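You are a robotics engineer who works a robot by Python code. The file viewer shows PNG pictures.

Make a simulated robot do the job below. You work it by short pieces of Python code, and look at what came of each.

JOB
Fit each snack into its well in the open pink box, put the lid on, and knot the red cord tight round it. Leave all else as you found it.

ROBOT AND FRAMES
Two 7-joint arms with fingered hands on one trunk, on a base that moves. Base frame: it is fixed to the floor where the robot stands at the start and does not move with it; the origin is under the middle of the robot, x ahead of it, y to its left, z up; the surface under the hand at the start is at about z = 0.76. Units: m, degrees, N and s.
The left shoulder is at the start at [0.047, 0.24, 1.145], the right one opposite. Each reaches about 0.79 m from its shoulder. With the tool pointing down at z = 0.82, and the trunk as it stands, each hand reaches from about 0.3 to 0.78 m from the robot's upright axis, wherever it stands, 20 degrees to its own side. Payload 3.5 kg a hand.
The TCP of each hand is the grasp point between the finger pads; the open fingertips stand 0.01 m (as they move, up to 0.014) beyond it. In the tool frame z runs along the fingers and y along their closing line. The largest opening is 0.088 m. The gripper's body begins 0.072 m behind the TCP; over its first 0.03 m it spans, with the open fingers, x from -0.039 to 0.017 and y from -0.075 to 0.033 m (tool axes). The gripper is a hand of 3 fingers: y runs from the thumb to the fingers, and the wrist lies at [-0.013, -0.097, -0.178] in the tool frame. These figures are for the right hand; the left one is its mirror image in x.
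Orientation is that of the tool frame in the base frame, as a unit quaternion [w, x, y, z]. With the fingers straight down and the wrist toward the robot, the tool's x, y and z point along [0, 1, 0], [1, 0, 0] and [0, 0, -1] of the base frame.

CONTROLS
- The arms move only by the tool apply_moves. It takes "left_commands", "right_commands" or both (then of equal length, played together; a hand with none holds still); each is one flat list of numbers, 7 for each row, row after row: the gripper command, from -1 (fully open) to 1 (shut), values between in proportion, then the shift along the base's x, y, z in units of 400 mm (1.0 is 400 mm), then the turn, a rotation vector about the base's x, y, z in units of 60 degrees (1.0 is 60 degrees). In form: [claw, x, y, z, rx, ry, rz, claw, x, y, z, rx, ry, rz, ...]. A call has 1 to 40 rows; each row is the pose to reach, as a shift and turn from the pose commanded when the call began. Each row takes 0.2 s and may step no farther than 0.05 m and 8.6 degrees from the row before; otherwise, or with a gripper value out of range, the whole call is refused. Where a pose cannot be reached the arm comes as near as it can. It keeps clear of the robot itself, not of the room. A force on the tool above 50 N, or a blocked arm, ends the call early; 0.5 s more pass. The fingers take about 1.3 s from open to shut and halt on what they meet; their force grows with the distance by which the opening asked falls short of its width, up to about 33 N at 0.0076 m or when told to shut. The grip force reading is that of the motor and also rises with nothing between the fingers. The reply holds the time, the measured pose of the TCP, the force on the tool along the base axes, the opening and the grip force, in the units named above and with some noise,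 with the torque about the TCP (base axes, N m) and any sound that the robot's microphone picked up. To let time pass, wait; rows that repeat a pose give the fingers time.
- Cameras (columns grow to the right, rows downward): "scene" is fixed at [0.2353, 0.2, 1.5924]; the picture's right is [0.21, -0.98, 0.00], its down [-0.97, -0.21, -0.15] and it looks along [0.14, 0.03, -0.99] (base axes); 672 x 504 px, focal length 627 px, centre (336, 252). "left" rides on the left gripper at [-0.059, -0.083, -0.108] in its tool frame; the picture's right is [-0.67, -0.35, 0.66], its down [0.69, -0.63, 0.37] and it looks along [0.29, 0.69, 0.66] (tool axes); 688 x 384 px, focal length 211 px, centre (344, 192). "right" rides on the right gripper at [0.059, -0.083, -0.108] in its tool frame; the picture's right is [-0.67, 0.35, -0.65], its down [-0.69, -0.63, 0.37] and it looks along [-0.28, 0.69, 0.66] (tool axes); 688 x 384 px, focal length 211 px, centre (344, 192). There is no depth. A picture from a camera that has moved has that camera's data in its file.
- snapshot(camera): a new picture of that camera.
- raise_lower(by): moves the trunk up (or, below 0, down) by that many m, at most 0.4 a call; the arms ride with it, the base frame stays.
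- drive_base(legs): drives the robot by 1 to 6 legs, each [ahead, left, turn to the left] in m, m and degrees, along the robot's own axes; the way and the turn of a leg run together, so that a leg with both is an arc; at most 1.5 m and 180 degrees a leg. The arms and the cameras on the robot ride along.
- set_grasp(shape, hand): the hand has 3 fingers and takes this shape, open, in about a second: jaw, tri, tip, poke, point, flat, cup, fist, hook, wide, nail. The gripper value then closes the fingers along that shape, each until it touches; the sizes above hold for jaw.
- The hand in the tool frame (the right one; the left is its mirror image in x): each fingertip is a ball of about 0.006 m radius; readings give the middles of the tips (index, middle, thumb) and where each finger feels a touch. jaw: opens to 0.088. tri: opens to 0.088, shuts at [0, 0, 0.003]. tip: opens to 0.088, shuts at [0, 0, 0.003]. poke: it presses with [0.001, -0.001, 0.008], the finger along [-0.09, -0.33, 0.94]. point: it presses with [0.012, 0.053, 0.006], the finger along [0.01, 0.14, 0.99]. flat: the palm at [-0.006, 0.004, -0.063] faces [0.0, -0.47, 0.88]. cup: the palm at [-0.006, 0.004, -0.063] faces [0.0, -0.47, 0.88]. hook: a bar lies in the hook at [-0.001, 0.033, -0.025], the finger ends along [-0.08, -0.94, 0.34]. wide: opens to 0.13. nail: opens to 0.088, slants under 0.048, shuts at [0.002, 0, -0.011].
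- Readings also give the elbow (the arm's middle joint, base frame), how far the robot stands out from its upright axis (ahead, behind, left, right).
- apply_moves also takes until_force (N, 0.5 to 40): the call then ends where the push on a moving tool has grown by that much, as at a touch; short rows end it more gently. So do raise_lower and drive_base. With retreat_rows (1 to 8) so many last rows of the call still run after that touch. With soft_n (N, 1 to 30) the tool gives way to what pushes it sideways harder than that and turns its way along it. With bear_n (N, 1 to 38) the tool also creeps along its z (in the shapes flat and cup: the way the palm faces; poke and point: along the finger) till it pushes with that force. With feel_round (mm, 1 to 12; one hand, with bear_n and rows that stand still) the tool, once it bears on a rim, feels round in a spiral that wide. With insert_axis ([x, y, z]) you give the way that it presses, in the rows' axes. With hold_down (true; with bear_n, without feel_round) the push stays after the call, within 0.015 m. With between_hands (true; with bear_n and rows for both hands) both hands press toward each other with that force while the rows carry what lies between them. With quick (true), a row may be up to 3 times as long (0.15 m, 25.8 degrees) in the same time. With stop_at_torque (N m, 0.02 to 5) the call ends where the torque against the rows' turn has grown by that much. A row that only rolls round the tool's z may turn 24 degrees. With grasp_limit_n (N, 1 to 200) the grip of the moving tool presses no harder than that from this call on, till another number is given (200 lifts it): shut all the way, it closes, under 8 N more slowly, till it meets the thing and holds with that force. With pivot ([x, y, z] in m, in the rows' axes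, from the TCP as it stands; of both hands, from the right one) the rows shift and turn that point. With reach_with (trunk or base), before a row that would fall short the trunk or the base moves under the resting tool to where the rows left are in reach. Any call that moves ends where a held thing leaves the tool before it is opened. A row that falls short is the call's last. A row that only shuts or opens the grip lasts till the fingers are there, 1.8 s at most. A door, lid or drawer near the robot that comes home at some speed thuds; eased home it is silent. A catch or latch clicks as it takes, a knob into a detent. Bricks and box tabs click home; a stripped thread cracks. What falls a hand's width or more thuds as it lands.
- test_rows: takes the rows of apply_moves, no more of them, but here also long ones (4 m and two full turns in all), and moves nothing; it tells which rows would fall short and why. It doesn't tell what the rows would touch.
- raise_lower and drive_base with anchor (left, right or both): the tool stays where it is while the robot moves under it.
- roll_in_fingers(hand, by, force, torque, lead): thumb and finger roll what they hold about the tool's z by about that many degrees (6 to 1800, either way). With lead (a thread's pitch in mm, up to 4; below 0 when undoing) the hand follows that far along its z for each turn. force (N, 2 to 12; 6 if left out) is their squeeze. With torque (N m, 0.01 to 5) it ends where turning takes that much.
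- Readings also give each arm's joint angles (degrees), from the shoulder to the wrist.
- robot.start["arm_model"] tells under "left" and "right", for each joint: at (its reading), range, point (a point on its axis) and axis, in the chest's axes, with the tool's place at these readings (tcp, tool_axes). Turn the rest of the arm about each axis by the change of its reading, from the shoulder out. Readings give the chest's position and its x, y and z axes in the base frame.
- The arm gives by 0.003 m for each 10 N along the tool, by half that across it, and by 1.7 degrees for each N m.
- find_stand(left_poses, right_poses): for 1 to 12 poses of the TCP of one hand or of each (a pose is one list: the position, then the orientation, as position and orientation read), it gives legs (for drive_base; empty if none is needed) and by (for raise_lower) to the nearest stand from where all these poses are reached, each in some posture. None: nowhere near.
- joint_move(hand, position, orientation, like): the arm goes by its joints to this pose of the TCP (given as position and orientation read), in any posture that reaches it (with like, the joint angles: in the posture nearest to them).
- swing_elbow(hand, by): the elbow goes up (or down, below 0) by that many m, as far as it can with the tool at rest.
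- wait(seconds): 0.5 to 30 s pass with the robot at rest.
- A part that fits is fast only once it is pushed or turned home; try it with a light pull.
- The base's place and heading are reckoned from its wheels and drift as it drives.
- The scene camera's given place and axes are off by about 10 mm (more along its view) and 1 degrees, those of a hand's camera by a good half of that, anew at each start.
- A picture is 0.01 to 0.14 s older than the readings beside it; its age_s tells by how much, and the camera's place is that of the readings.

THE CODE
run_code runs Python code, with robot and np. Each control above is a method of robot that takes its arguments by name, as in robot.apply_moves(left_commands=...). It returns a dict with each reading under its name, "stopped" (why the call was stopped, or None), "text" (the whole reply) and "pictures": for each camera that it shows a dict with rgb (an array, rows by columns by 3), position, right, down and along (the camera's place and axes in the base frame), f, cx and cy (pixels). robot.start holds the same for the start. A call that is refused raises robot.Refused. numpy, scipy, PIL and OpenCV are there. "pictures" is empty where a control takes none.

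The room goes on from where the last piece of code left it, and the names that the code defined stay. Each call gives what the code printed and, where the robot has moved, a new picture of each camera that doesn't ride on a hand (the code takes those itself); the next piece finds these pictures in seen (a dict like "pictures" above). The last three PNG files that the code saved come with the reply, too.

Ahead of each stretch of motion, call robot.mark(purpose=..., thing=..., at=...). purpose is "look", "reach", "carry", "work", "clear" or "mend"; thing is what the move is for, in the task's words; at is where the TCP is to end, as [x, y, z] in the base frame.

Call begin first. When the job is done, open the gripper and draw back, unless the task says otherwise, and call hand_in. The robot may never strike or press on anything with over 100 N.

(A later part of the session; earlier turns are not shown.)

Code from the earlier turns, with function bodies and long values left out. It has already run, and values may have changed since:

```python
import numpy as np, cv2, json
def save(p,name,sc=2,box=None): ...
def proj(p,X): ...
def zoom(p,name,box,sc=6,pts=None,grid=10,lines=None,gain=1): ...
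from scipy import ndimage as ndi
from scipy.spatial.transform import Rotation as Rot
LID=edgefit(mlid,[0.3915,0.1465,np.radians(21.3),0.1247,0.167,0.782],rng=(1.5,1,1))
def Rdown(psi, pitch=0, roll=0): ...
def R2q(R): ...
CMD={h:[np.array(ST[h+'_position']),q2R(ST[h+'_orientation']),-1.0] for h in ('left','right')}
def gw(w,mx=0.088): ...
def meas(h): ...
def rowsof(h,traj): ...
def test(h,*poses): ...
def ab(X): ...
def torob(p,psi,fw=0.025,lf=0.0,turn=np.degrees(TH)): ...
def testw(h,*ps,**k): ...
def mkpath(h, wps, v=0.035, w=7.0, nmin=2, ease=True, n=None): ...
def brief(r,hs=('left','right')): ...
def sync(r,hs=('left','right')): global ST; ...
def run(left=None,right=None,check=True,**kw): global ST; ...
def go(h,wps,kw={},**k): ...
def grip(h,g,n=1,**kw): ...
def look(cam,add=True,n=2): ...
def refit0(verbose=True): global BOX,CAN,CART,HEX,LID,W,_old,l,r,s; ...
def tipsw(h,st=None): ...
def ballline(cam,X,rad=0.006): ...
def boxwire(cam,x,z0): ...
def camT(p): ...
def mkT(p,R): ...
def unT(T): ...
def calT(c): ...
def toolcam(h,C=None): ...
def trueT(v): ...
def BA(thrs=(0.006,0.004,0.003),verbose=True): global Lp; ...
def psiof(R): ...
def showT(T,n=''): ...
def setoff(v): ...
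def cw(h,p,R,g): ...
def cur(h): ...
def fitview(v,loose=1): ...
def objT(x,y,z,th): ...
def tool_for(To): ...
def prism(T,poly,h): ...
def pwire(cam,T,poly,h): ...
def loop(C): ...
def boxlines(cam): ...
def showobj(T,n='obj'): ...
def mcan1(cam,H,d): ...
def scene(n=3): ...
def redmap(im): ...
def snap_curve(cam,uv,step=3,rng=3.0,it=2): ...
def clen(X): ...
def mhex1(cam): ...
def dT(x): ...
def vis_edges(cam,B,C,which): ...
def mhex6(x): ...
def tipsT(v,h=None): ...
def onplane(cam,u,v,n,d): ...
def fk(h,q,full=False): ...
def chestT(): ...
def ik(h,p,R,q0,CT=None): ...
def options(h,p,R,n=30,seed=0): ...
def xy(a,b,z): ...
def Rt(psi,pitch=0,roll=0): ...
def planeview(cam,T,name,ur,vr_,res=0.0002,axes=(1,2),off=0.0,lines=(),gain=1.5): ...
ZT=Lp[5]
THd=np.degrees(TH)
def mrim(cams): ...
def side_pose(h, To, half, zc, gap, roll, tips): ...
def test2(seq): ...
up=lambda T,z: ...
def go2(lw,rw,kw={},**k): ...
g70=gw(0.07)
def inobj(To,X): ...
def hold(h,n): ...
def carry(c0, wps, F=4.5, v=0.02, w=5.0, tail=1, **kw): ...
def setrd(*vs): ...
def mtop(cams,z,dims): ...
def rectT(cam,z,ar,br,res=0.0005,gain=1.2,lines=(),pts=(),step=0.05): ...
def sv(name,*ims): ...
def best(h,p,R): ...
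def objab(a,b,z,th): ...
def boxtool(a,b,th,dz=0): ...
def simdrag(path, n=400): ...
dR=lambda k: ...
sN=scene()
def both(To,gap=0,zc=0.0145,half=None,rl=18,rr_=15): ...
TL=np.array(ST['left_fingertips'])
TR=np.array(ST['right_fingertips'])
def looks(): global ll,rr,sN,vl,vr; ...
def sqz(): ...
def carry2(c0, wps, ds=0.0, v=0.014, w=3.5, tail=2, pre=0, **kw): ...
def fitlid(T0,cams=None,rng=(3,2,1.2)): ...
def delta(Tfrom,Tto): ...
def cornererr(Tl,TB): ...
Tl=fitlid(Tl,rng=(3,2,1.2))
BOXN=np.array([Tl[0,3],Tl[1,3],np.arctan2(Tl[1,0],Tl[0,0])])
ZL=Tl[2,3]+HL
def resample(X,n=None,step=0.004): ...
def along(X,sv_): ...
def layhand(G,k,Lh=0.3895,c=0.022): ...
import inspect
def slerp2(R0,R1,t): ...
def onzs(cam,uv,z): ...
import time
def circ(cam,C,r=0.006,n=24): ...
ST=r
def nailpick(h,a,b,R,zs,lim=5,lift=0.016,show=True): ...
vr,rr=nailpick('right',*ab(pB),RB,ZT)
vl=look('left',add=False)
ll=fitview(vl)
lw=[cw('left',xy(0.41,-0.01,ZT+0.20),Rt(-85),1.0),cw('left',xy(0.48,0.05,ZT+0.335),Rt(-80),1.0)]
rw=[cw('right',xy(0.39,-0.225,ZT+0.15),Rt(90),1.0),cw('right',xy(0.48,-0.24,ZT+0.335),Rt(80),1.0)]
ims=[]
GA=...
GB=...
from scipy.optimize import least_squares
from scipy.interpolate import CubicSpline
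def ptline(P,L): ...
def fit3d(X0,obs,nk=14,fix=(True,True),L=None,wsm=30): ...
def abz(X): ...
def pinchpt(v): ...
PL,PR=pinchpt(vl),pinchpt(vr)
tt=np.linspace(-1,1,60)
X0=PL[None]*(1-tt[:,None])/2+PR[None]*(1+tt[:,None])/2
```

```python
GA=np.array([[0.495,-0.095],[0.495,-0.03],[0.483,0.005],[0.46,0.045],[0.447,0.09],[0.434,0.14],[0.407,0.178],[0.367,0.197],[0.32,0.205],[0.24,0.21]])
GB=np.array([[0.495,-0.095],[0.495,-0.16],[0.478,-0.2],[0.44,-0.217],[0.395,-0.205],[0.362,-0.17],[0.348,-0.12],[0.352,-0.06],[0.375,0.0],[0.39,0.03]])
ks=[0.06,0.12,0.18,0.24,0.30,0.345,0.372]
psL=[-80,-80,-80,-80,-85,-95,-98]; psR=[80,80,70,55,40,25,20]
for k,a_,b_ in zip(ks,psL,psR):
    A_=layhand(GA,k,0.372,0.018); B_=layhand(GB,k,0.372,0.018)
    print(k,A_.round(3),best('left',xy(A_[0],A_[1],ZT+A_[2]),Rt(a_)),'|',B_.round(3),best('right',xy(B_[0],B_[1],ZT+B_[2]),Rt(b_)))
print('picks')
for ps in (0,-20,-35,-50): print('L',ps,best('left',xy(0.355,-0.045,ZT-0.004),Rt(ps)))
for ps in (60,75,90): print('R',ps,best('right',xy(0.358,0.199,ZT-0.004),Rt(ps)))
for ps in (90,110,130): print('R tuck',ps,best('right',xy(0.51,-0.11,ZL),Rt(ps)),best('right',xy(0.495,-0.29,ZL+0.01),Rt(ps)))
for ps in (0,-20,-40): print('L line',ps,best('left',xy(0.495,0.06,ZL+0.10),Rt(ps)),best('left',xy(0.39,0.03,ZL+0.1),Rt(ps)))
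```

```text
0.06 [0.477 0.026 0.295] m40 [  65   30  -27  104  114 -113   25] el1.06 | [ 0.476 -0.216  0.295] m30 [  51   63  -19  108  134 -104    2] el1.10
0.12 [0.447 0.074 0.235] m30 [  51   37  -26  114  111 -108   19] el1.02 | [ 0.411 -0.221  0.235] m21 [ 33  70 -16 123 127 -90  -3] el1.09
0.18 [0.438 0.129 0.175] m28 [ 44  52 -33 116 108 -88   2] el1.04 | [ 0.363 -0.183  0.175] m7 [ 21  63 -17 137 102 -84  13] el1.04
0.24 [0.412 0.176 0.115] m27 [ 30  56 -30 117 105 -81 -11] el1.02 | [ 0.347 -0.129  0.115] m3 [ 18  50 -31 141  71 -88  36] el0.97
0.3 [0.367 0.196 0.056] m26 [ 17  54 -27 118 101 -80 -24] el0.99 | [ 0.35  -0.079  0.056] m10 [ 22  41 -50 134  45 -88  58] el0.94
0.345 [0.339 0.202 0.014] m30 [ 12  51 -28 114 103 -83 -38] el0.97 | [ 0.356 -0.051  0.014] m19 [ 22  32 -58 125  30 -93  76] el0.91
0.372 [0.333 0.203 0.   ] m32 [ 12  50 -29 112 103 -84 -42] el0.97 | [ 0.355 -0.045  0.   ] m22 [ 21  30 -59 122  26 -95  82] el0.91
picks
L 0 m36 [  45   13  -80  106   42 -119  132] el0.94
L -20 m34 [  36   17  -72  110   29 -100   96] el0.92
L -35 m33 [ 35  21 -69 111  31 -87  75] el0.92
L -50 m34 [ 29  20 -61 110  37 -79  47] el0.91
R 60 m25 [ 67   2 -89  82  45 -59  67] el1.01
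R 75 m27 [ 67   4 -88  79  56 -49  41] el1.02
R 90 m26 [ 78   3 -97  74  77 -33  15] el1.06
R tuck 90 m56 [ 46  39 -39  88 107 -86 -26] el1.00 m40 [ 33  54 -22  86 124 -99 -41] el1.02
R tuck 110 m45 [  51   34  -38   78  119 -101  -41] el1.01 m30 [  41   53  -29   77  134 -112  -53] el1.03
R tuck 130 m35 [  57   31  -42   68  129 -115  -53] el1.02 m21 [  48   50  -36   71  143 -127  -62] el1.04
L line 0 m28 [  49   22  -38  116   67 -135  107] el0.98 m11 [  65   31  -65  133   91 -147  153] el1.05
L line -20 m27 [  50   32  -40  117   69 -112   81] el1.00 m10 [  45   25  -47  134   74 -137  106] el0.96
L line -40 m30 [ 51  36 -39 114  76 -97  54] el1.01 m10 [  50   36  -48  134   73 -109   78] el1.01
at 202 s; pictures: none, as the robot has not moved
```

```python
def laywp(h,G,k,ps,da=0.0):
    q=layhand(G,k,0.372,0.018); return cw(h,xy(q[0]+da,q[1],ZT+q[2]-0.004),Rt(ps),1.0)
lw=[cw('left',xy(0.489,0.047,ZT+0.318),Rt(-80),1.0),cw('left',xy(0.489,0.035,ZT+0.293),Rt(-80),1.0),laywp('left',GA,0.09,-80,-0.002),laywp('left',GA,0.12,-80,-0.003),laywp('left',GA,0.18,-80,-0.003)]
rw=[cw('right',xy(0.489,-0.237,ZT+0.318),Rt(80),1.0),cw('right',xy(0.489,-0.226,ZT+0.293),Rt(80),1.0),laywp('right',GB,0.09,80,0.0),laywp('right',GB,0.12,80,-0.002),laywp('right',GB,0.18,76,-0.003)]
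robot.mark(purpose='carry',thing='red cord',at=list(xy(0.333,0.203,ZT)))
go2(lw,rw,v=0.016)
looks(); setoff(vl); setoff(vr)
save(rr,'r.png'); save(ll,'l.png'); sv('top.png',rectT(sN,ZT+0.002,(0.26,0.72),(-0.28,0.30),res=0.0007,lines=[np.array([xy(*q,0) for q in GA]),np.array([xy(*q,0) for q in GB])]))
```

```text
t 206.8 stopped: None
left [0.3387 0.2982 0.9314] psi -54.8 z [ 0.001  0.004 -1.   ] F [-1.2, 0.6, -0.7] T [0.02, 0.0, -0.01] w 0.0 gf 5.6
   tips [[-0.0033, 0.0035, -0.0103], [0.0076, -0.0013, -0.0486], [-0.0016, -0.0068, -0.0118]] q [41.8, 50.4, -31.1, 118.4, 106.6, -90.0, 4.3] elbow [0.0463, 0.5042, 1.0277]
right [ 0.4052 -0.0157  0.934 ] psi 100.9 z [ 0.001 -0.006 -1.   ] F [0.2, 0.4, -0.9] T [0.05, 0.03, 0.02] w 0.0001 gf 4.9
   tips [[0.0034, 0.0042, -0.0101], [-0.0071, -0.002, -0.0472], [0.0033, -0.0047, -0.0112]] q [47.6, 86.3, -52.7, 136.9, 104.2, -51.5, -3.7] elbow [0.3969, -0.3876, 1.1701]
  > left joints allow a turn about the tool's z of: [240.0, -90.0]
  > right joints allow a turn about the tool's z of: [20.0, -230.0]
left 156 / 158 rms 0.11 e [-0.8  1.2  0.2  0.7  0.5  0.7]
right 132 / 150 rms 0.09 e [-0.8 -0.6 -0.1  0.1 -0.2  0.8]
off left [-0.5218 -2.0281 -0.1675] [ 0.461  -0.1119 -0.0112]
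off right [-1.0332  0.6801 -2.3248] [-0.1681 -0.0285  0.3527]
at 207 s; pictures: scene, r.png, l.png, top.png
```

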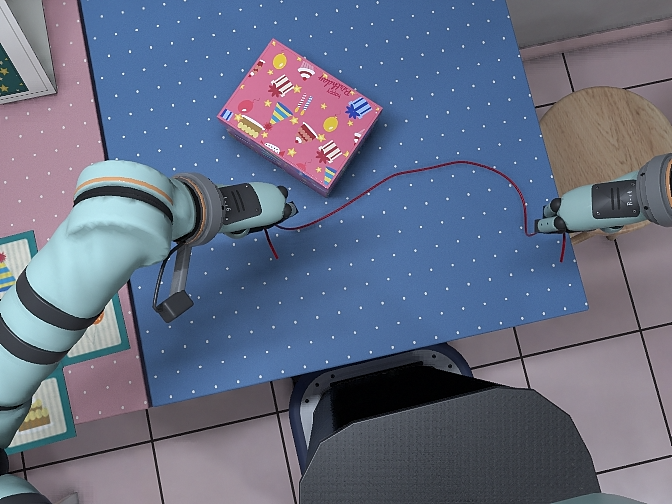

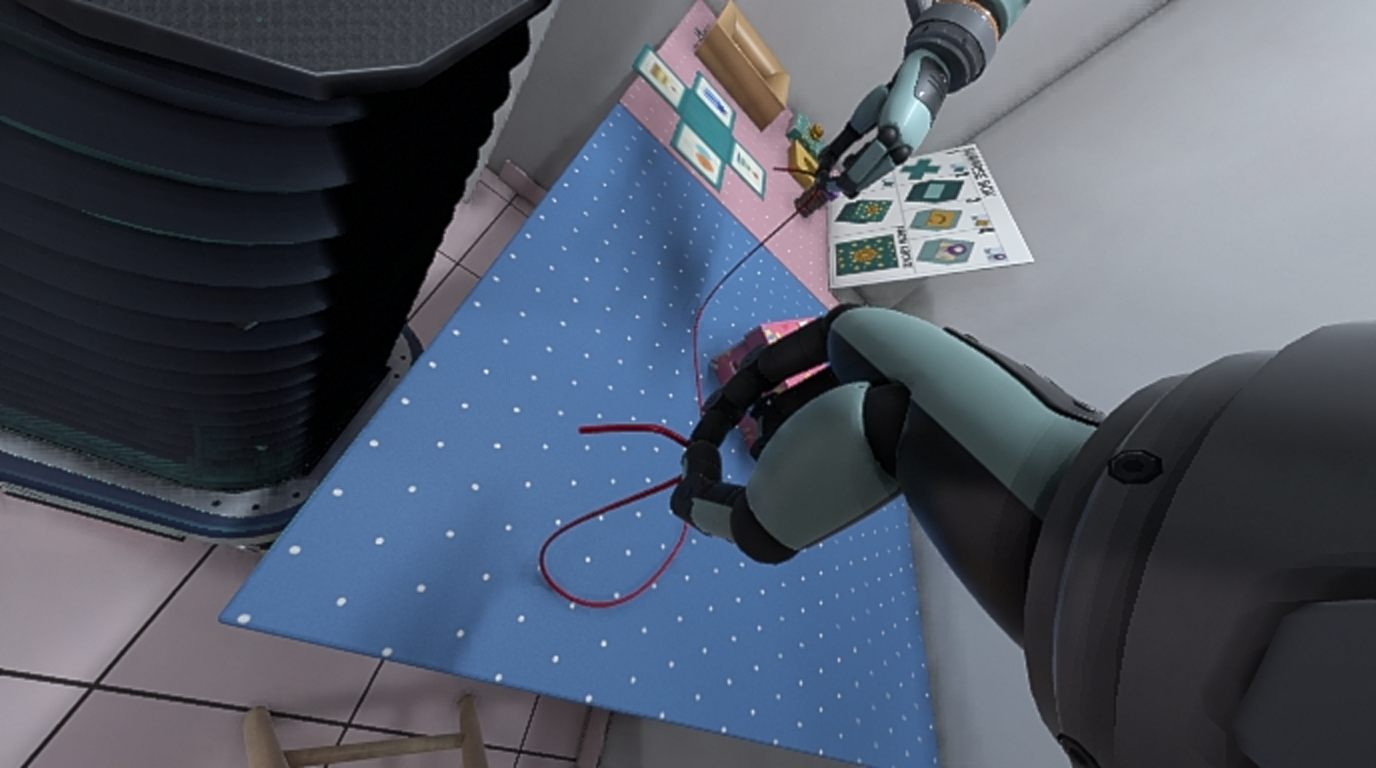

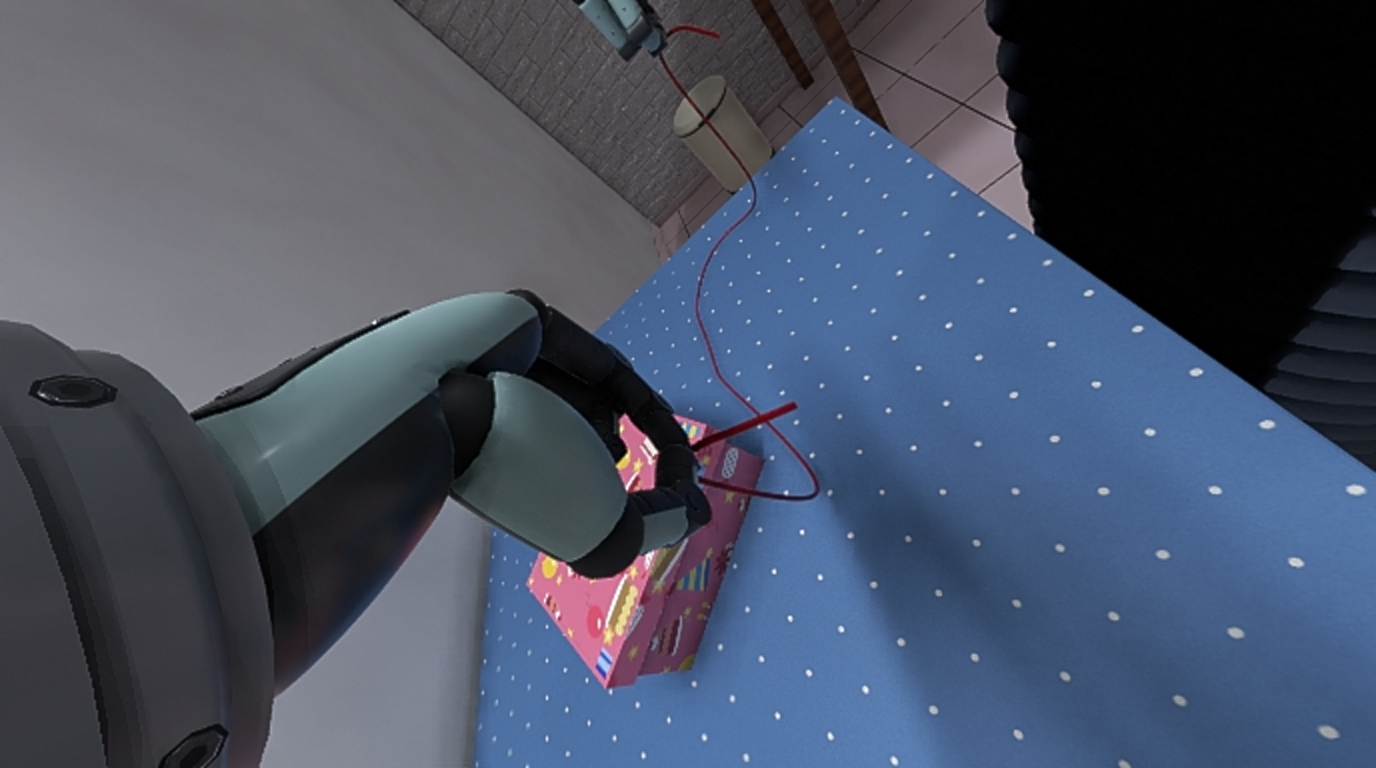

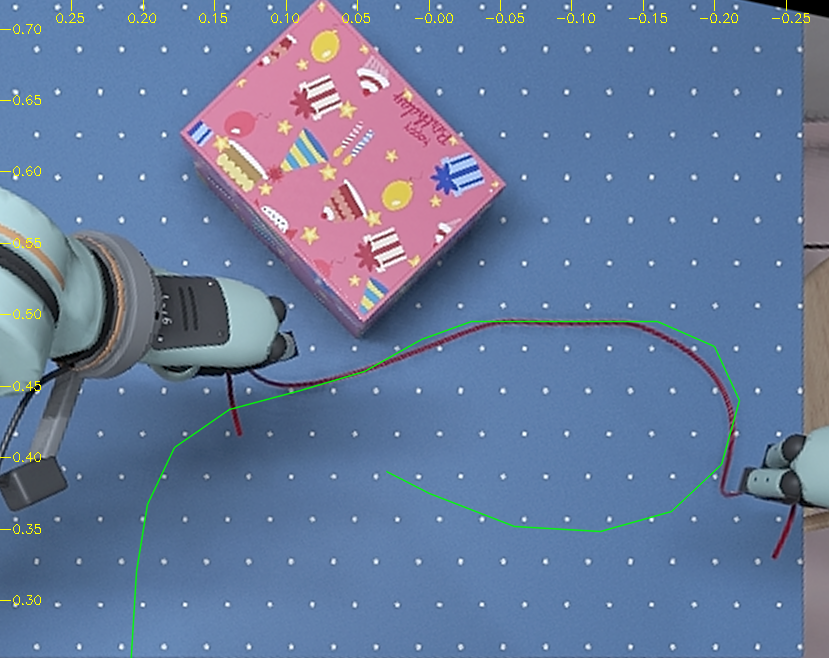

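```python
lw=[laywp('left',GA,0.24,-80,-0.003),laywp('left',GA,0.30,-88,-0.003),laywp('left',GA,0.345,-95),cw('left',xy(0.333,0.203,ZT-0.001),Rt(-98),1.0)]
rw=[laywp('right',GB,0.24,68),laywp('right',GB,0.30,48),laywp('right',GB,0.345,30),cw('right',xy(0.356,-0.043,ZT-0.001),Rt(22),1.0)]
go2(lw,rw,v=0.018)
robot.mark(purpose='clear',thing='red cord',at=list(xy(0.34,0.2,ZT+0.06)))
g24=gw(0.024)
run(left=[(CMD['left'][0],CMD['left'][1],g24)],right=[(CMD['right'][0],CMD['right'][1],g24)],check=False)
go2([cw('left',xy(0.337,0.202,ZT+0.03),Rt(-96),g24),cw('left',xy(0.38,0.20,ZT+0.09),Rt(-75),g24)],[cw('right',xy(0.358,-0.046,ZT+0.03),Rt(22),g24),cw('right',xy(0.42,-0.09,ZT+0.10),Rt(25),g24)],v=0.025)
looks(); setoff(vl); setoff(vr)
save(rr,'r.png'); save(ll,'l.png'); sv('top.png',rectT(sN,ZT+0.002,(0.26,0.72),(-0.28,0.30),res=0.0007,lines=[np.array([xy(*q,0) for q in GA]),np.array([xy(*q,0) for q in GB])]))
```

```text
t 211.2 stopped: None
left [0.218  0.3243 0.7596] psi -73.0 z [-0.001 -0.004 -1.   ] F [0.2, -0.4, 0.4] T [0.01, 0.01, 0.03] w 0.0 gf 5.0
   tips [[-0.0033, 0.0035, -0.0103], [0.0076, -0.0013, -0.0486], [-0.0016, -0.0068, -0.0118]] q [11.8, 49.4, -28.7, 112.9, 102.4, -84.8, -40.6] elbow [-0.0805, 0.4674, 0.9644]
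right [0.3408 0.108  0.7582] psi 46.3 z [ 0.  0. -1.] F [0.8, -0.1, 0.7] T [0.01, 0.01, -0.04] w 0.0001 gf 5.1
   tips [[0.0034, 0.0042, -0.0101], [-0.0071, -0.002, -0.0472], [0.0033, -0.0047, -0.0112]] q [21.9, 31.1, -60.3, 122.7, 26.5, -92.5, 80.8] elbow [0.3152, -0.2557, 0.9083]
  > left joints allow a turn about the tool's z of: [200.0, -120.0]
  > right joints allow a turn about the tool's z of: [60.0, -360.0]
t 212.1 stopped: None
left [0.218  0.3243 0.7596] psi -73.0 z [-0.001 -0.004 -1.   ] F [0.5, 0.2, 0.4] T [-0.02, 0.0, -0.04] w 0.0248 gf 0.1
   tips [[-0.0015, 0.0175, -0.0112], [0.0073, -0.003, -0.0402], [-0.0022, -0.0175, -0.0113]] q [11.8, 49.4, -28.7, 112.9, 102.4, -84.8, -40.6] elbow [-0.0805, 0.4674, 0.9644]
right [0.3408 0.108  0.7581] psi 46.3 z [ 0.  0. -1.] F [0.1, 0.7, 0.0] T [-0.02, -0.04, -0.03] w 0.0245 gf 0.1
   tips [[0.0011, 0.0179, -0.0112], [-0.0067, -0.003, -0.0403], [0.0007, -0.019, -0.0117]] q [21.9, 31.1, -60.3, 122.7, 26.5, -92.5, 80.8] elbow [0.3152, -0.2557, 0.9083]
  > left_mean force: [0.0, 0.07, -0.16]
  > right_mean force: [-0.1, 0.08, 0.08]
  > left joints allow a turn about the tool's z of: [200.0, -120.0]
  > right joints allow a turn about the tool's z of: [60.0, -360.0]
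t 214.2 stopped: None
left [0.2653 0.34   0.8495] psi -50.1 z [-0.003 -0.01  -1.   ] F [0.5, 0.6, 0.7] T [0.0, 0.01, 0.02] w 0.0243 gf 0.1
   tips [[-0.0022, 0.0177, -0.0109], [0.0072, -0.0032, -0.0395], [-0.0019, -0.0182, -0.0115]] q [17.7, 54.9, -23.1, 122.2, 98.5, -80.7, -10.1] elbow [-0.0649, 0.4958, 0.9934]
right [0.4183 0.093  0.8608] psi 49.5 z [-0.008  0.001 -1.   ] F [-1.1, 0.2, 0.6] T [0.03, 0.01, -0.01] w 0.0245 gf 0.1
   tips [[0.0011, 0.0179, -0.0112], [-0.0076, -0.0031, -0.0386], [0.0007, -0.019, -0.0117]] q [30.7, 38.7, -42.6, 130.2, 54.7, -101.9, 74.2] elbow [0.37, -0.2641, 0.956]
  > left joints allow a turn about the tool's z of: [240.0, -140.0]
  > right joints allow a turn about the tool's z of: [70.0, -300.0]
left 139 / 144 rms 0.17 e [ 0.3 -0.   0.7  0.9  0.6 -0.6]
right 120 / 120 rms 0.14 e [-0.7 -0.4 -0.9 -0.2 -0.8  0.2]
off left [ 3.1753 -2.6863 -1.5122] [-0.0159  0.095  -0.1032]
off right [-0.9874  0.9069 -1.5537] [-0.1997  0.3309  0.1845]
at 214 s; pictures: scene, r.png, l.png, top.png
```

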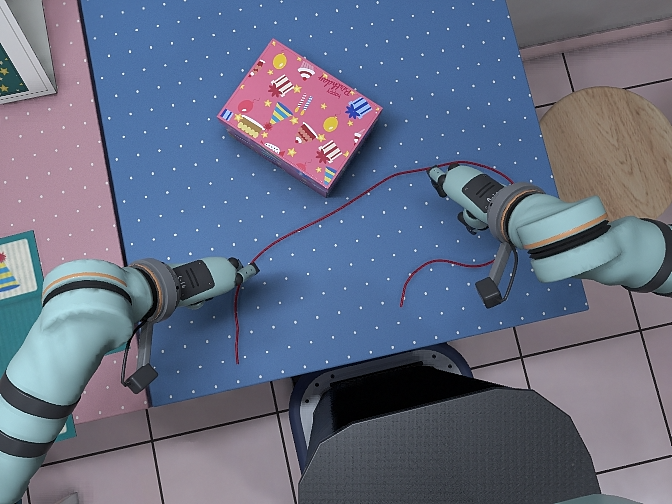

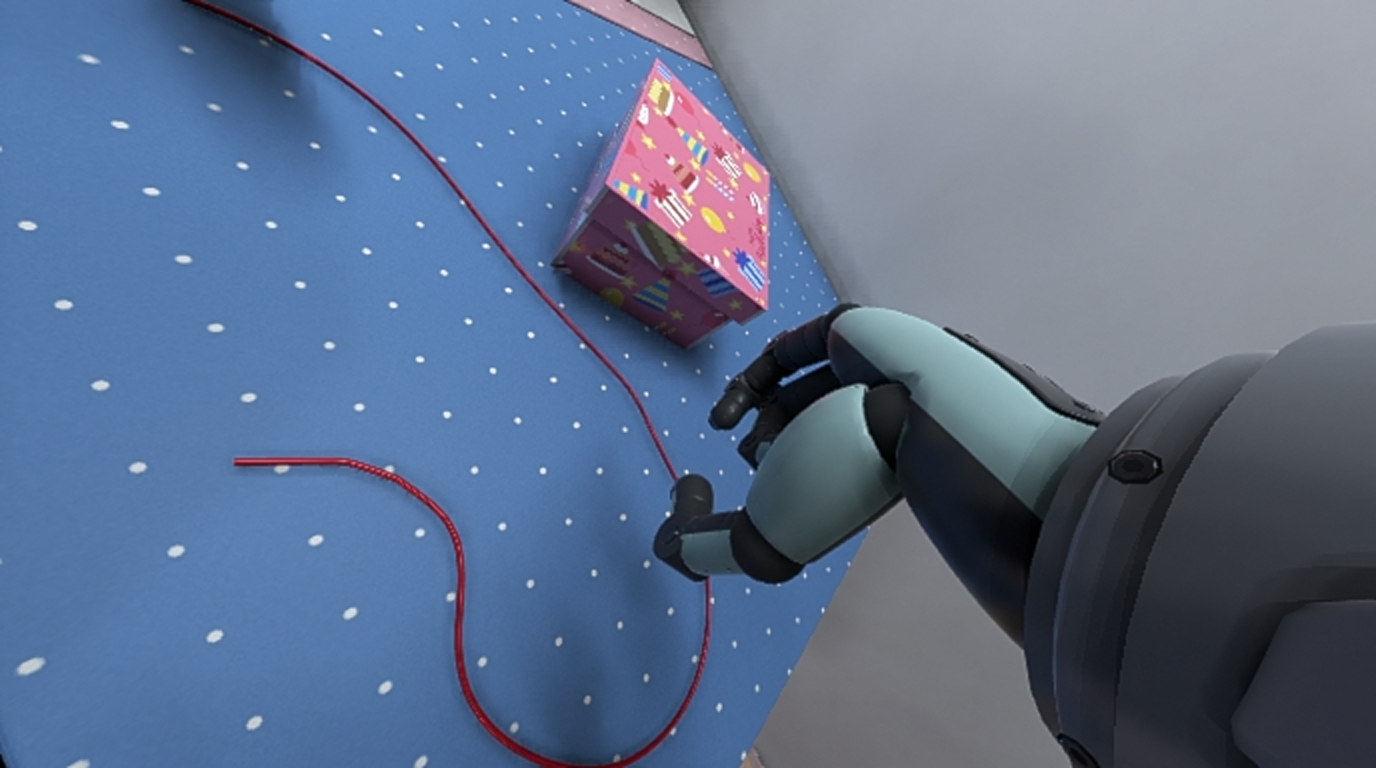

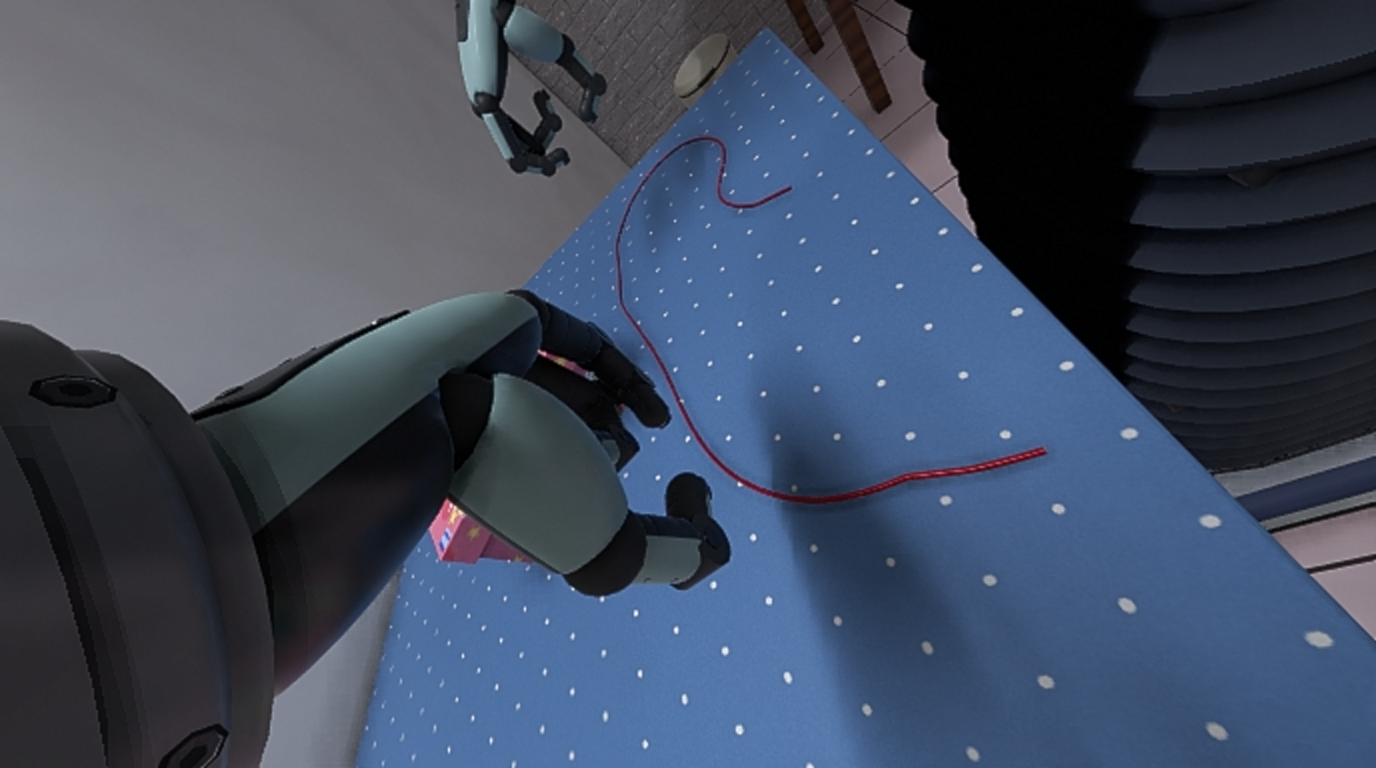

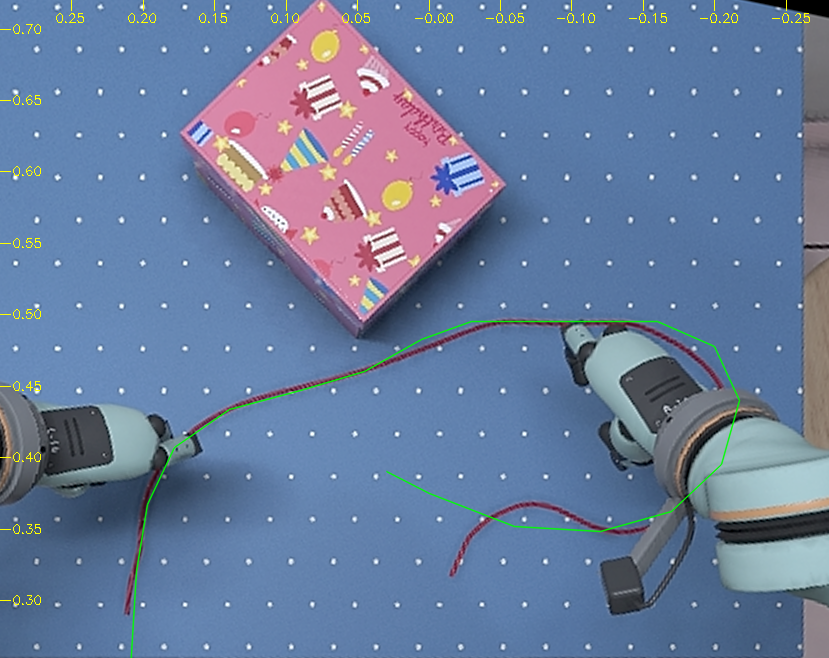

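```python
uv=np.array([(1045,451),(990,465),(910,477),(860,493),(810,500),(750,485),(705,447),(680,405),(660,360),(635,322),(621,300),(618,250),(628,208),(655,170),(690,143),(712,138),(724,150),(722,180),(724,200),(745,207),(770,198),(791,188)])/2-0.25
uL=snap_curve(ll,uv,step=2,rng=2); XL=onzs(ll,uL,ZT+0.0015)
uv=np.array([(235,461),(290,461),(345,461),(395,478),(440,512),(460,560),(460,620),(462,680),(485,725),(530,757)])/2-0.25
uR=snap_curve(rr,uv,step=2,rng=3); XR1=onzs(rr,uR,ZT+0.0015)
uv=np.array([(640,756),(680,715),(703,660),(709,600)])/2-0.25
XR2=onzs(rr,snap_curve(rr,uv,step=2,rng=3),ZT+0.0015)
# join: left camera up to b=-0.14, then right camera
i0=np.argmax(ab(XL)[:,1]<-0.135); XR2=XR2[ab(XR2)[:,1]<-0.14]
XC=np.vstack([XL[:i0],XR2[::-1],XR1[::-1]]); XC=ndi.gaussian_filter1d(XC,0.8,axis=0,mode='nearest'); XC[0]=XL[0]; XC[-1]=XR1[0]
dC=np.r_[0,np.cumsum(np.linalg.norm(np.diff(XC,axis=0),axis=1))]; print('len',dC[-1])
for q in (0,0.03,0.05,0.07,0.09,0.11,dC[-1]/2-0.06,dC[-1]/2-0.03,dC[-1]/2,dC[-1]/2+0.03,dC[-1]/2+0.06,dC[-1]-0.09,dC[-1]-0.075,dC[-1]-0.06,dC[-1]-0.045,dC[-1]-0.03,dC[-1]):
    p,hd=along(XC,q); print('%.3f'%q,ab(p).round(4),'%.0f'%hd)
sv('top.png',rectT(sN,ZT+0.002,(0.26,0.72),(-0.28,0.30),res=0.0007,lines=[XC]))
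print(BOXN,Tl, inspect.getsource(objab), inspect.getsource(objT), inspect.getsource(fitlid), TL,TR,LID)
```

```text
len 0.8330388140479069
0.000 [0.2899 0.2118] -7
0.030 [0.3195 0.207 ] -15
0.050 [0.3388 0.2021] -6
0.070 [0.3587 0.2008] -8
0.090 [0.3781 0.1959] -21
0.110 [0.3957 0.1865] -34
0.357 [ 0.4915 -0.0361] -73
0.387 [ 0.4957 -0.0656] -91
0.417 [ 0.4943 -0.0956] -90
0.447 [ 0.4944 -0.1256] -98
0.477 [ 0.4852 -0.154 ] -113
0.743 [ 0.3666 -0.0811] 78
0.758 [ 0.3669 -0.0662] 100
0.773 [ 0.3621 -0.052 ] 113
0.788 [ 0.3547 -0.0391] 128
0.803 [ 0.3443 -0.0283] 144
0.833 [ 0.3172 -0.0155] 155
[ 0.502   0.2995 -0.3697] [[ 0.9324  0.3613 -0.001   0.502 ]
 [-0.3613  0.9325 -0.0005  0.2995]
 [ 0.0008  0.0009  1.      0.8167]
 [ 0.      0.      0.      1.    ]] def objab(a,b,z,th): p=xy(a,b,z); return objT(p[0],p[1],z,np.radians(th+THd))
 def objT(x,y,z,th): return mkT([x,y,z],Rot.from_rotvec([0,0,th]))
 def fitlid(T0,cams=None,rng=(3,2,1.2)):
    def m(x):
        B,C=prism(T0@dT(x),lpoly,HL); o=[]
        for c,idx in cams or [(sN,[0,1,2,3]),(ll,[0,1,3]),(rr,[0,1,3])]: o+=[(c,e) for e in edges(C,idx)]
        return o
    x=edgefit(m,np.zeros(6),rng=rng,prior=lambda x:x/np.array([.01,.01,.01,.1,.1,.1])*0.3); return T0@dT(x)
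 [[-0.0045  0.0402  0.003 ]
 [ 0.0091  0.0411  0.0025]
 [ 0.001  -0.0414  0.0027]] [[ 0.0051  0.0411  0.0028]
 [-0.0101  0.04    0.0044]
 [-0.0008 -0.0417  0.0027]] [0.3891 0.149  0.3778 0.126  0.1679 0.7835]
at 214 s; pictures: top.png
```

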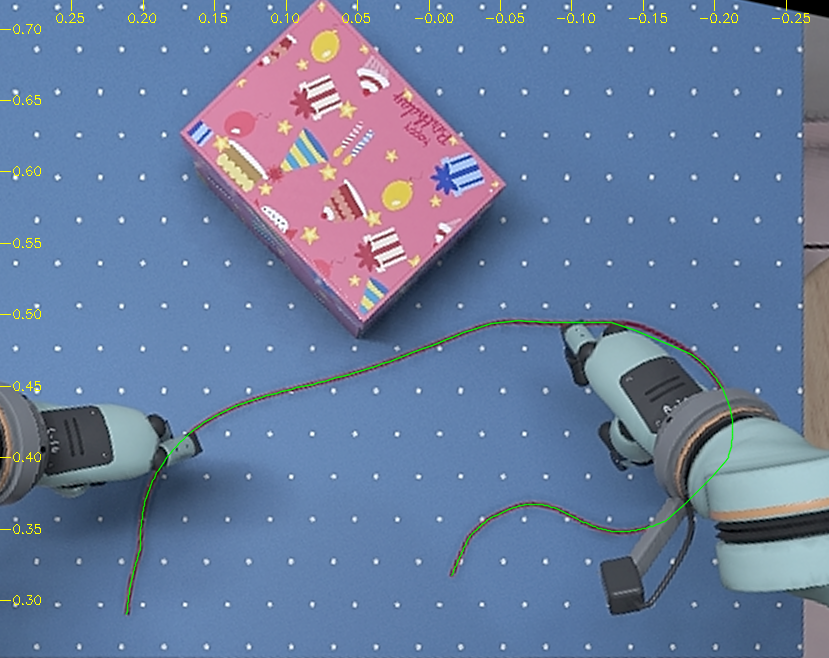

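```python
Tl2=fitlid(Tl,cams=[(sN,[0,1,2,3]),(rr,[0,1,2,3])]); c_=ab(Tl2[:3,3]); th_=np.degrees(np.arctan2(Tl2[1,0],Tl2[0,0]))-THd; print(c_,th_,Tl2[2,3])
def side2(h,To,half,zc,gap,roll,pitch,tips,dx=0):
    sg=1 if h=='left' else -1; tips=np.array(tips)
    R=Rot.from_rotvec([0,-np.radians(pitch),0])*Rdown(0,0,-sg*roll); t=R.apply(tips); dv=t[0]-t[2]; R=Rot.from_rotvec([0,0,-np.arctan2(dv[1],dv[0])])*R; t=R.apply(tips)
    mid=(t[0]+t[2])/2; p=np.array([dx,sg*(half+0.0055+gap),zc])-mid
    return unT(To@mkT(p,R))
T0=objab(c_[0],c_[1],ZT,th_+90); T1=objab(0.490,-0.093,ZT,0)
for rl,pt in ((20,0),(27,0),(27,10),(27,18)):
    print('roll',rl,'pitch',pt)
    for T in (T0,T1):
        print('  L',best('left',*side2('left',T,0.059,0.038,0.0,rl,pt,TL)),' R',best('right',*side2('right',T,0.059,0.038,0.0,rl,pt,TR)))
print(ST['chest position'])
```

```text
n 115 med 0.1 rms 0.15
[0.581  0.0631] -45.739562670479046 0.8167844538149678
roll 20 pitch 0
  L m36 [  29   13  -34   98   21 -109  129] el0.90  R m39 [ 71  19 -69  41 114 -45  -3] el1.06
  L m44 [ 54  27 -70 100  38 -80 120] el0.99  R m31 [ 22  44 -35 113  43 -70  83] el0.95
roll 27 pitch 0
  L m39 [  26   16  -36  101   17 -100  130] el0.90  R m27 [ 70  14 -60  29 123 -54 -13] el1.05
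  L m43 [ 51  29 -69 101  33 -70 119] el0.99  R m32 [ 18  44 -32 112  45 -61  77] el0.95
roll 27 pitch 10
  L m17 [  39   28  -59  101   23 -108  155] el0.95  R m39 [ 64  19 -59  41 124 -43 -22] el1.03
  L m42 [ 33  21 -55 102  15 -69 103] el0.92  R m31 [ 13  41 -30 113  30 -52  75] el0.94
roll 27 pitch 18
  L m16 [  38   25  -61   99   14 -110  156] el0.94  R m42 [ 58  19 -50  45 122 -40 -32] el1.00
  L m42 [ 32  22 -58 102   1 -65 107] el0.92  R m30 [ 14  47 -40 114   8 -43  93] el0.96
[0.0269, 0.013, 1.1727]
at 214 s; pictures: none, as the robot has not moved
```

```python
def bothB(T,gap,zc=0.036): return side2('left',T,0.059,zc,gap,25,0,TL),side2('right',T,0.059,zc,gap,25,0,TR)
(pl,Rl),(pr,Rr)=bothB(T0,0.012)
robot.mark(purpose='reach',thing='pink box',at=list(pr))
for h in ('left','right'):
    ST=robot.set_grasp(shape='jaw',hand=h); CMD[h][2]=-1.0
(pl2,_),(pr2,_)=bothB(T0,0.035,0.085)
R0l=cur('left')[1]; R0r=cur('right')[1]
lw=[cw('left',xy(0.45,0.185,ZT+0.095),slerp2(R0l,Rl,0.65),g70),cw('left',pl2+[0,0,-0.015],Rl,g70),cw('left',pl,Rl,g70)]
rw=[cw('right',xy(0.53,-0.085,ZT+0.125),slerp2(R0r,Rr,0.5),g70),cw('right',pr2+[0,0,0.02],Rr,g70),cw('right',pr,Rr,g70)]
go2(lw,rw,v=0.03,w=8.0)
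looks(); setoff(vl); setoff(vr)
for v in (vl,vr): print(inobj(T0,np.array(tipsT(v))).round(4) if 'inobj' in globals() else None)
save(rr,'r.png'); save(ll,'l.png')
```

```text
t 221.4 stopped: None
left [0.4241 0.3313 0.7984] psi 72.4 z [ 0.395 -0.132 -0.909] F [0.4, -0.1, -0.6] T [0.04, -0.02, 0.02] w 0.0687 gf 0.0
   tips [[-0.0057, 0.041, 0.0024], [0.0089, 0.0404, 0.0032], [-0.0005, -0.0419, 0.0011]] q [21.4, 11.3, -29.8, 104.4, 14.1, -102.0, 122.3] elbow [0.0406, 0.3254, 0.883]
right [0.575  0.273  0.7981] psi 65.2 z [-0.381  0.179 -0.907] F [-0.4, -0.2, 0.7] T [-0.01, 0.0, 0.01] w 0.0717 gf 0.2
   tips [[0.0053, 0.0404, 0.0032], [-0.009, 0.0409, 0.0031], [0.0004, -0.0423, 0.0025]] q [63.5, 9.8, -29.5, 32.2, 92.1, -63.3, -7.7] elbow [0.4104, -0.0444, 1.0268]
  > left joints allow a turn about the tool's z of: [360.0, -30.0]
  > right joints allow a turn about the tool's z of: [80.0, 0.0]
left 57 / 59 rms 0.17 e [ 0.3 -0.9  0.6  1.7 -0.1  1.3]
right 48 / 52 rms 0.14 e [-0.6  0.4 -0.7  1.2 -0.7  1.3]
off left [ 0.9099 -1.2966 -0.8433] [-0.165   0.4689 -0.3784]
off right [-2.1322  3.17   -2.1387] [0.048  0.0826 0.1208]
[[ 0.0422  0.0781  0.0385]
 [ 0.0408  0.091   0.0317]
 [-0.0409  0.0786  0.0379]]
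[[ 0.0425 -0.0743  0.0366]
 [ 0.0422 -0.0873  0.0306]
 [-0.0403 -0.0735  0.0347]]
at 221 s; pictures: scene, r.png, l.png
```

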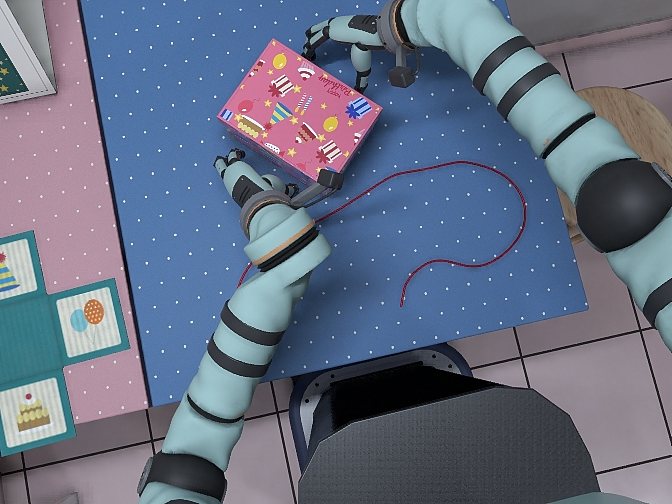

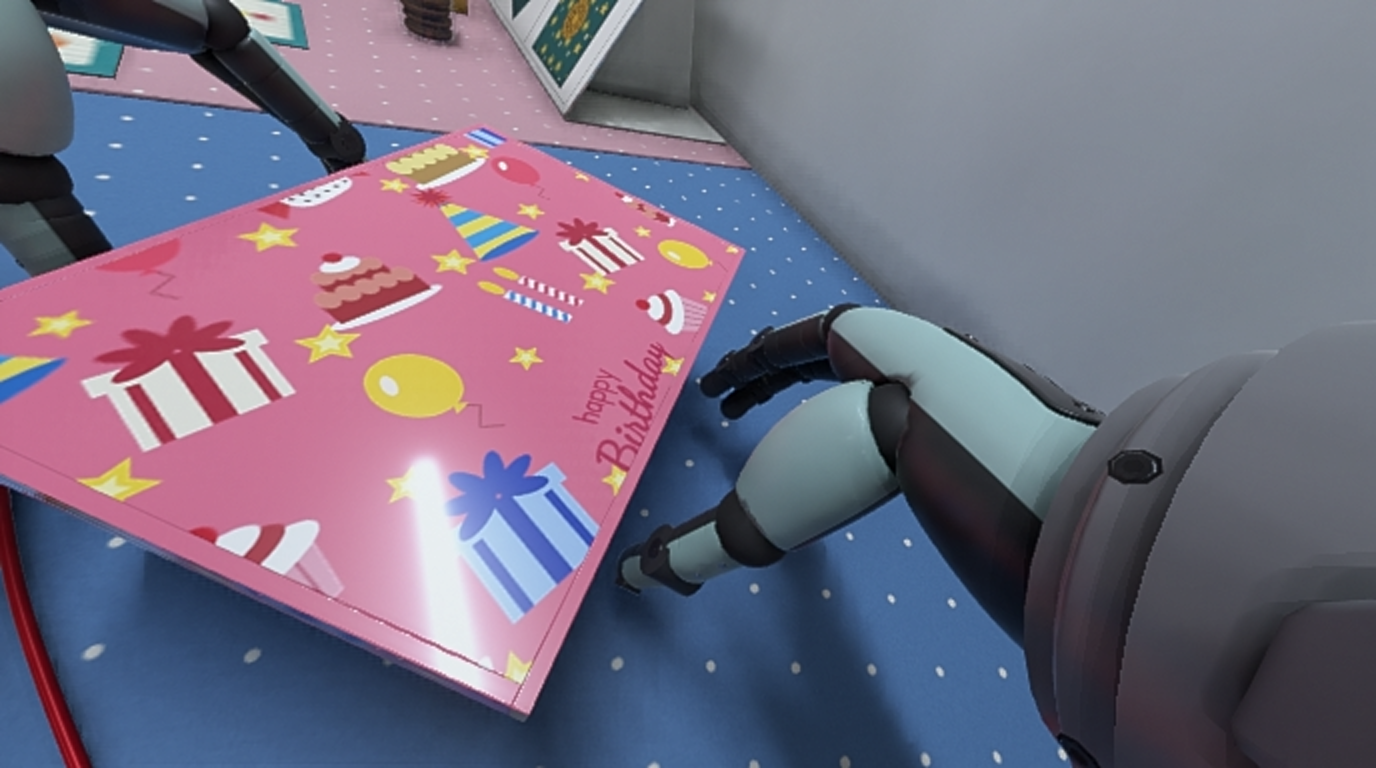

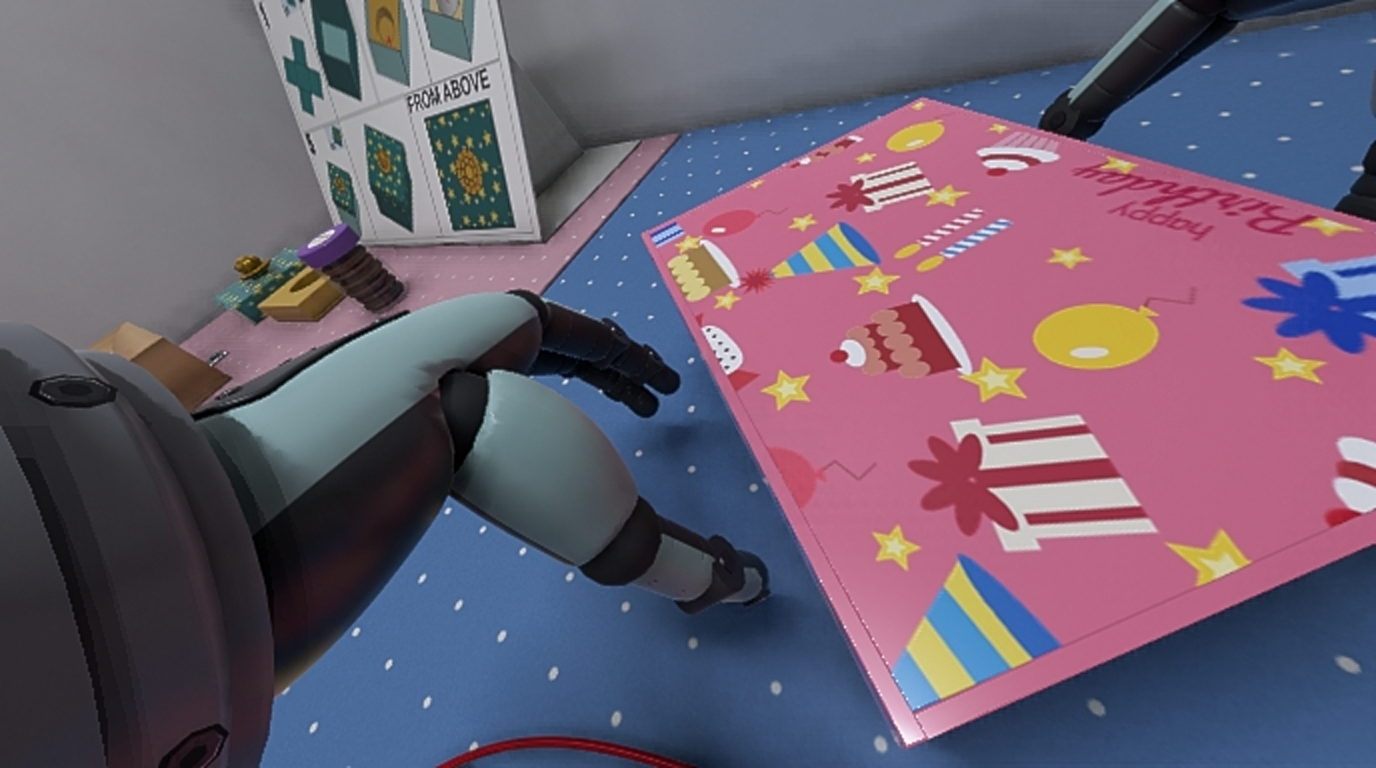

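```python
(pl,Rl),(pr,Rr)=bothB(T0,-0.005)
robot.mark(purpose='reach',thing='pink box',at=list(pr))
a_=mkpath('left',[cw('left',pl,Rl,g70)],n=6); b_=mkpath('right',[cw('right',pr,Rr,g70)],n=6)
run(left=a_+[a_[-1]]*2,right=b_+[b_[-1]]*2); sqz()
looks()
for v in (vl,vr): print(inobj(T0,np.array(tipsT(v))).round(4))
zoom(rr,'r.png',(270,150,430,330),sc=5,gain=1.5); zoom(ll,'l.png',(290,150,450,330),sc=5,gain=1.5)
```

```text
t 223.5 stopped: None
left [0.4427 0.3245 0.7987] psi 73.0 z [ 0.402 -0.125 -0.907] F [-9.4, 2.8, 0.3] T [-0.02, 0.03, -0.06] w 0.0696 gf 0.1
   tips [[-0.0037, 0.0418, 0.003], [0.0089, 0.0404, 0.0032], [0.003, -0.0421, 0.0014]] q [25.6, 11.8, -32.6, 100.4, 15.5, -102.6, 126.8] elbow [0.0598, 0.3329, 0.892]
right [0.5626 0.2738 0.7992] psi 64.9 z [-0.378  0.18  -0.908] F [9.2, -1.9, -0.1] T [0.03, -0.05, -0.04] w 0.067 gf 0.2
   tips [[0.0042, 0.0419, 0.0031], [-0.009, 0.0409, 0.0031], [-0.0022, -0.0403, 0.0022]] q [60.3, 11.2, -31.4, 40.4, 89.4, -63.3, -1.5] elbow [0.408, -0.0635, 1.0089]
  > left_mean force: [-8.45, 2.71, 1.24]
  > left_touch: [[-0.0084, 0.044, 0.0082], -, [0.0004, -0.0464, 0.0065]]
  > right_mean force: [7.34, -2.13, -0.2]
  > right_touch: [[0.0073, 0.0453, 0.0084], -, [0.0015, -0.0447, 0.0071]]
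  > left joints allow a turn about the tool's z of: [360.0, -30.0]
  > right joints allow a turn about the tool's z of: [80.0, -10.0]
squeeze L 8.8 R 7.6 rest [-0.3 -0.7  1.3] [ 0.4  0.8 -0.2]
left 46 / 49 rms 0.15 e [-0.2 -0.4 -0.3 -1.2  0.4 -0.9]
right 39 / 43 rms 0.18 e [-0.3 -0.2 -0.7  0.3  1.3  1. ]
[[ 0.0434  0.0612  0.0372]
 [ 0.0413  0.0724  0.0317]
 [-0.0407  0.0623  0.036 ]]
[[ 0.0404 -0.0629  0.0374]
 [ 0.0385 -0.0748  0.0318]
 [-0.0421 -0.0633  0.0351]]
at 223 s; pictures: scene, r.png, l.png
```

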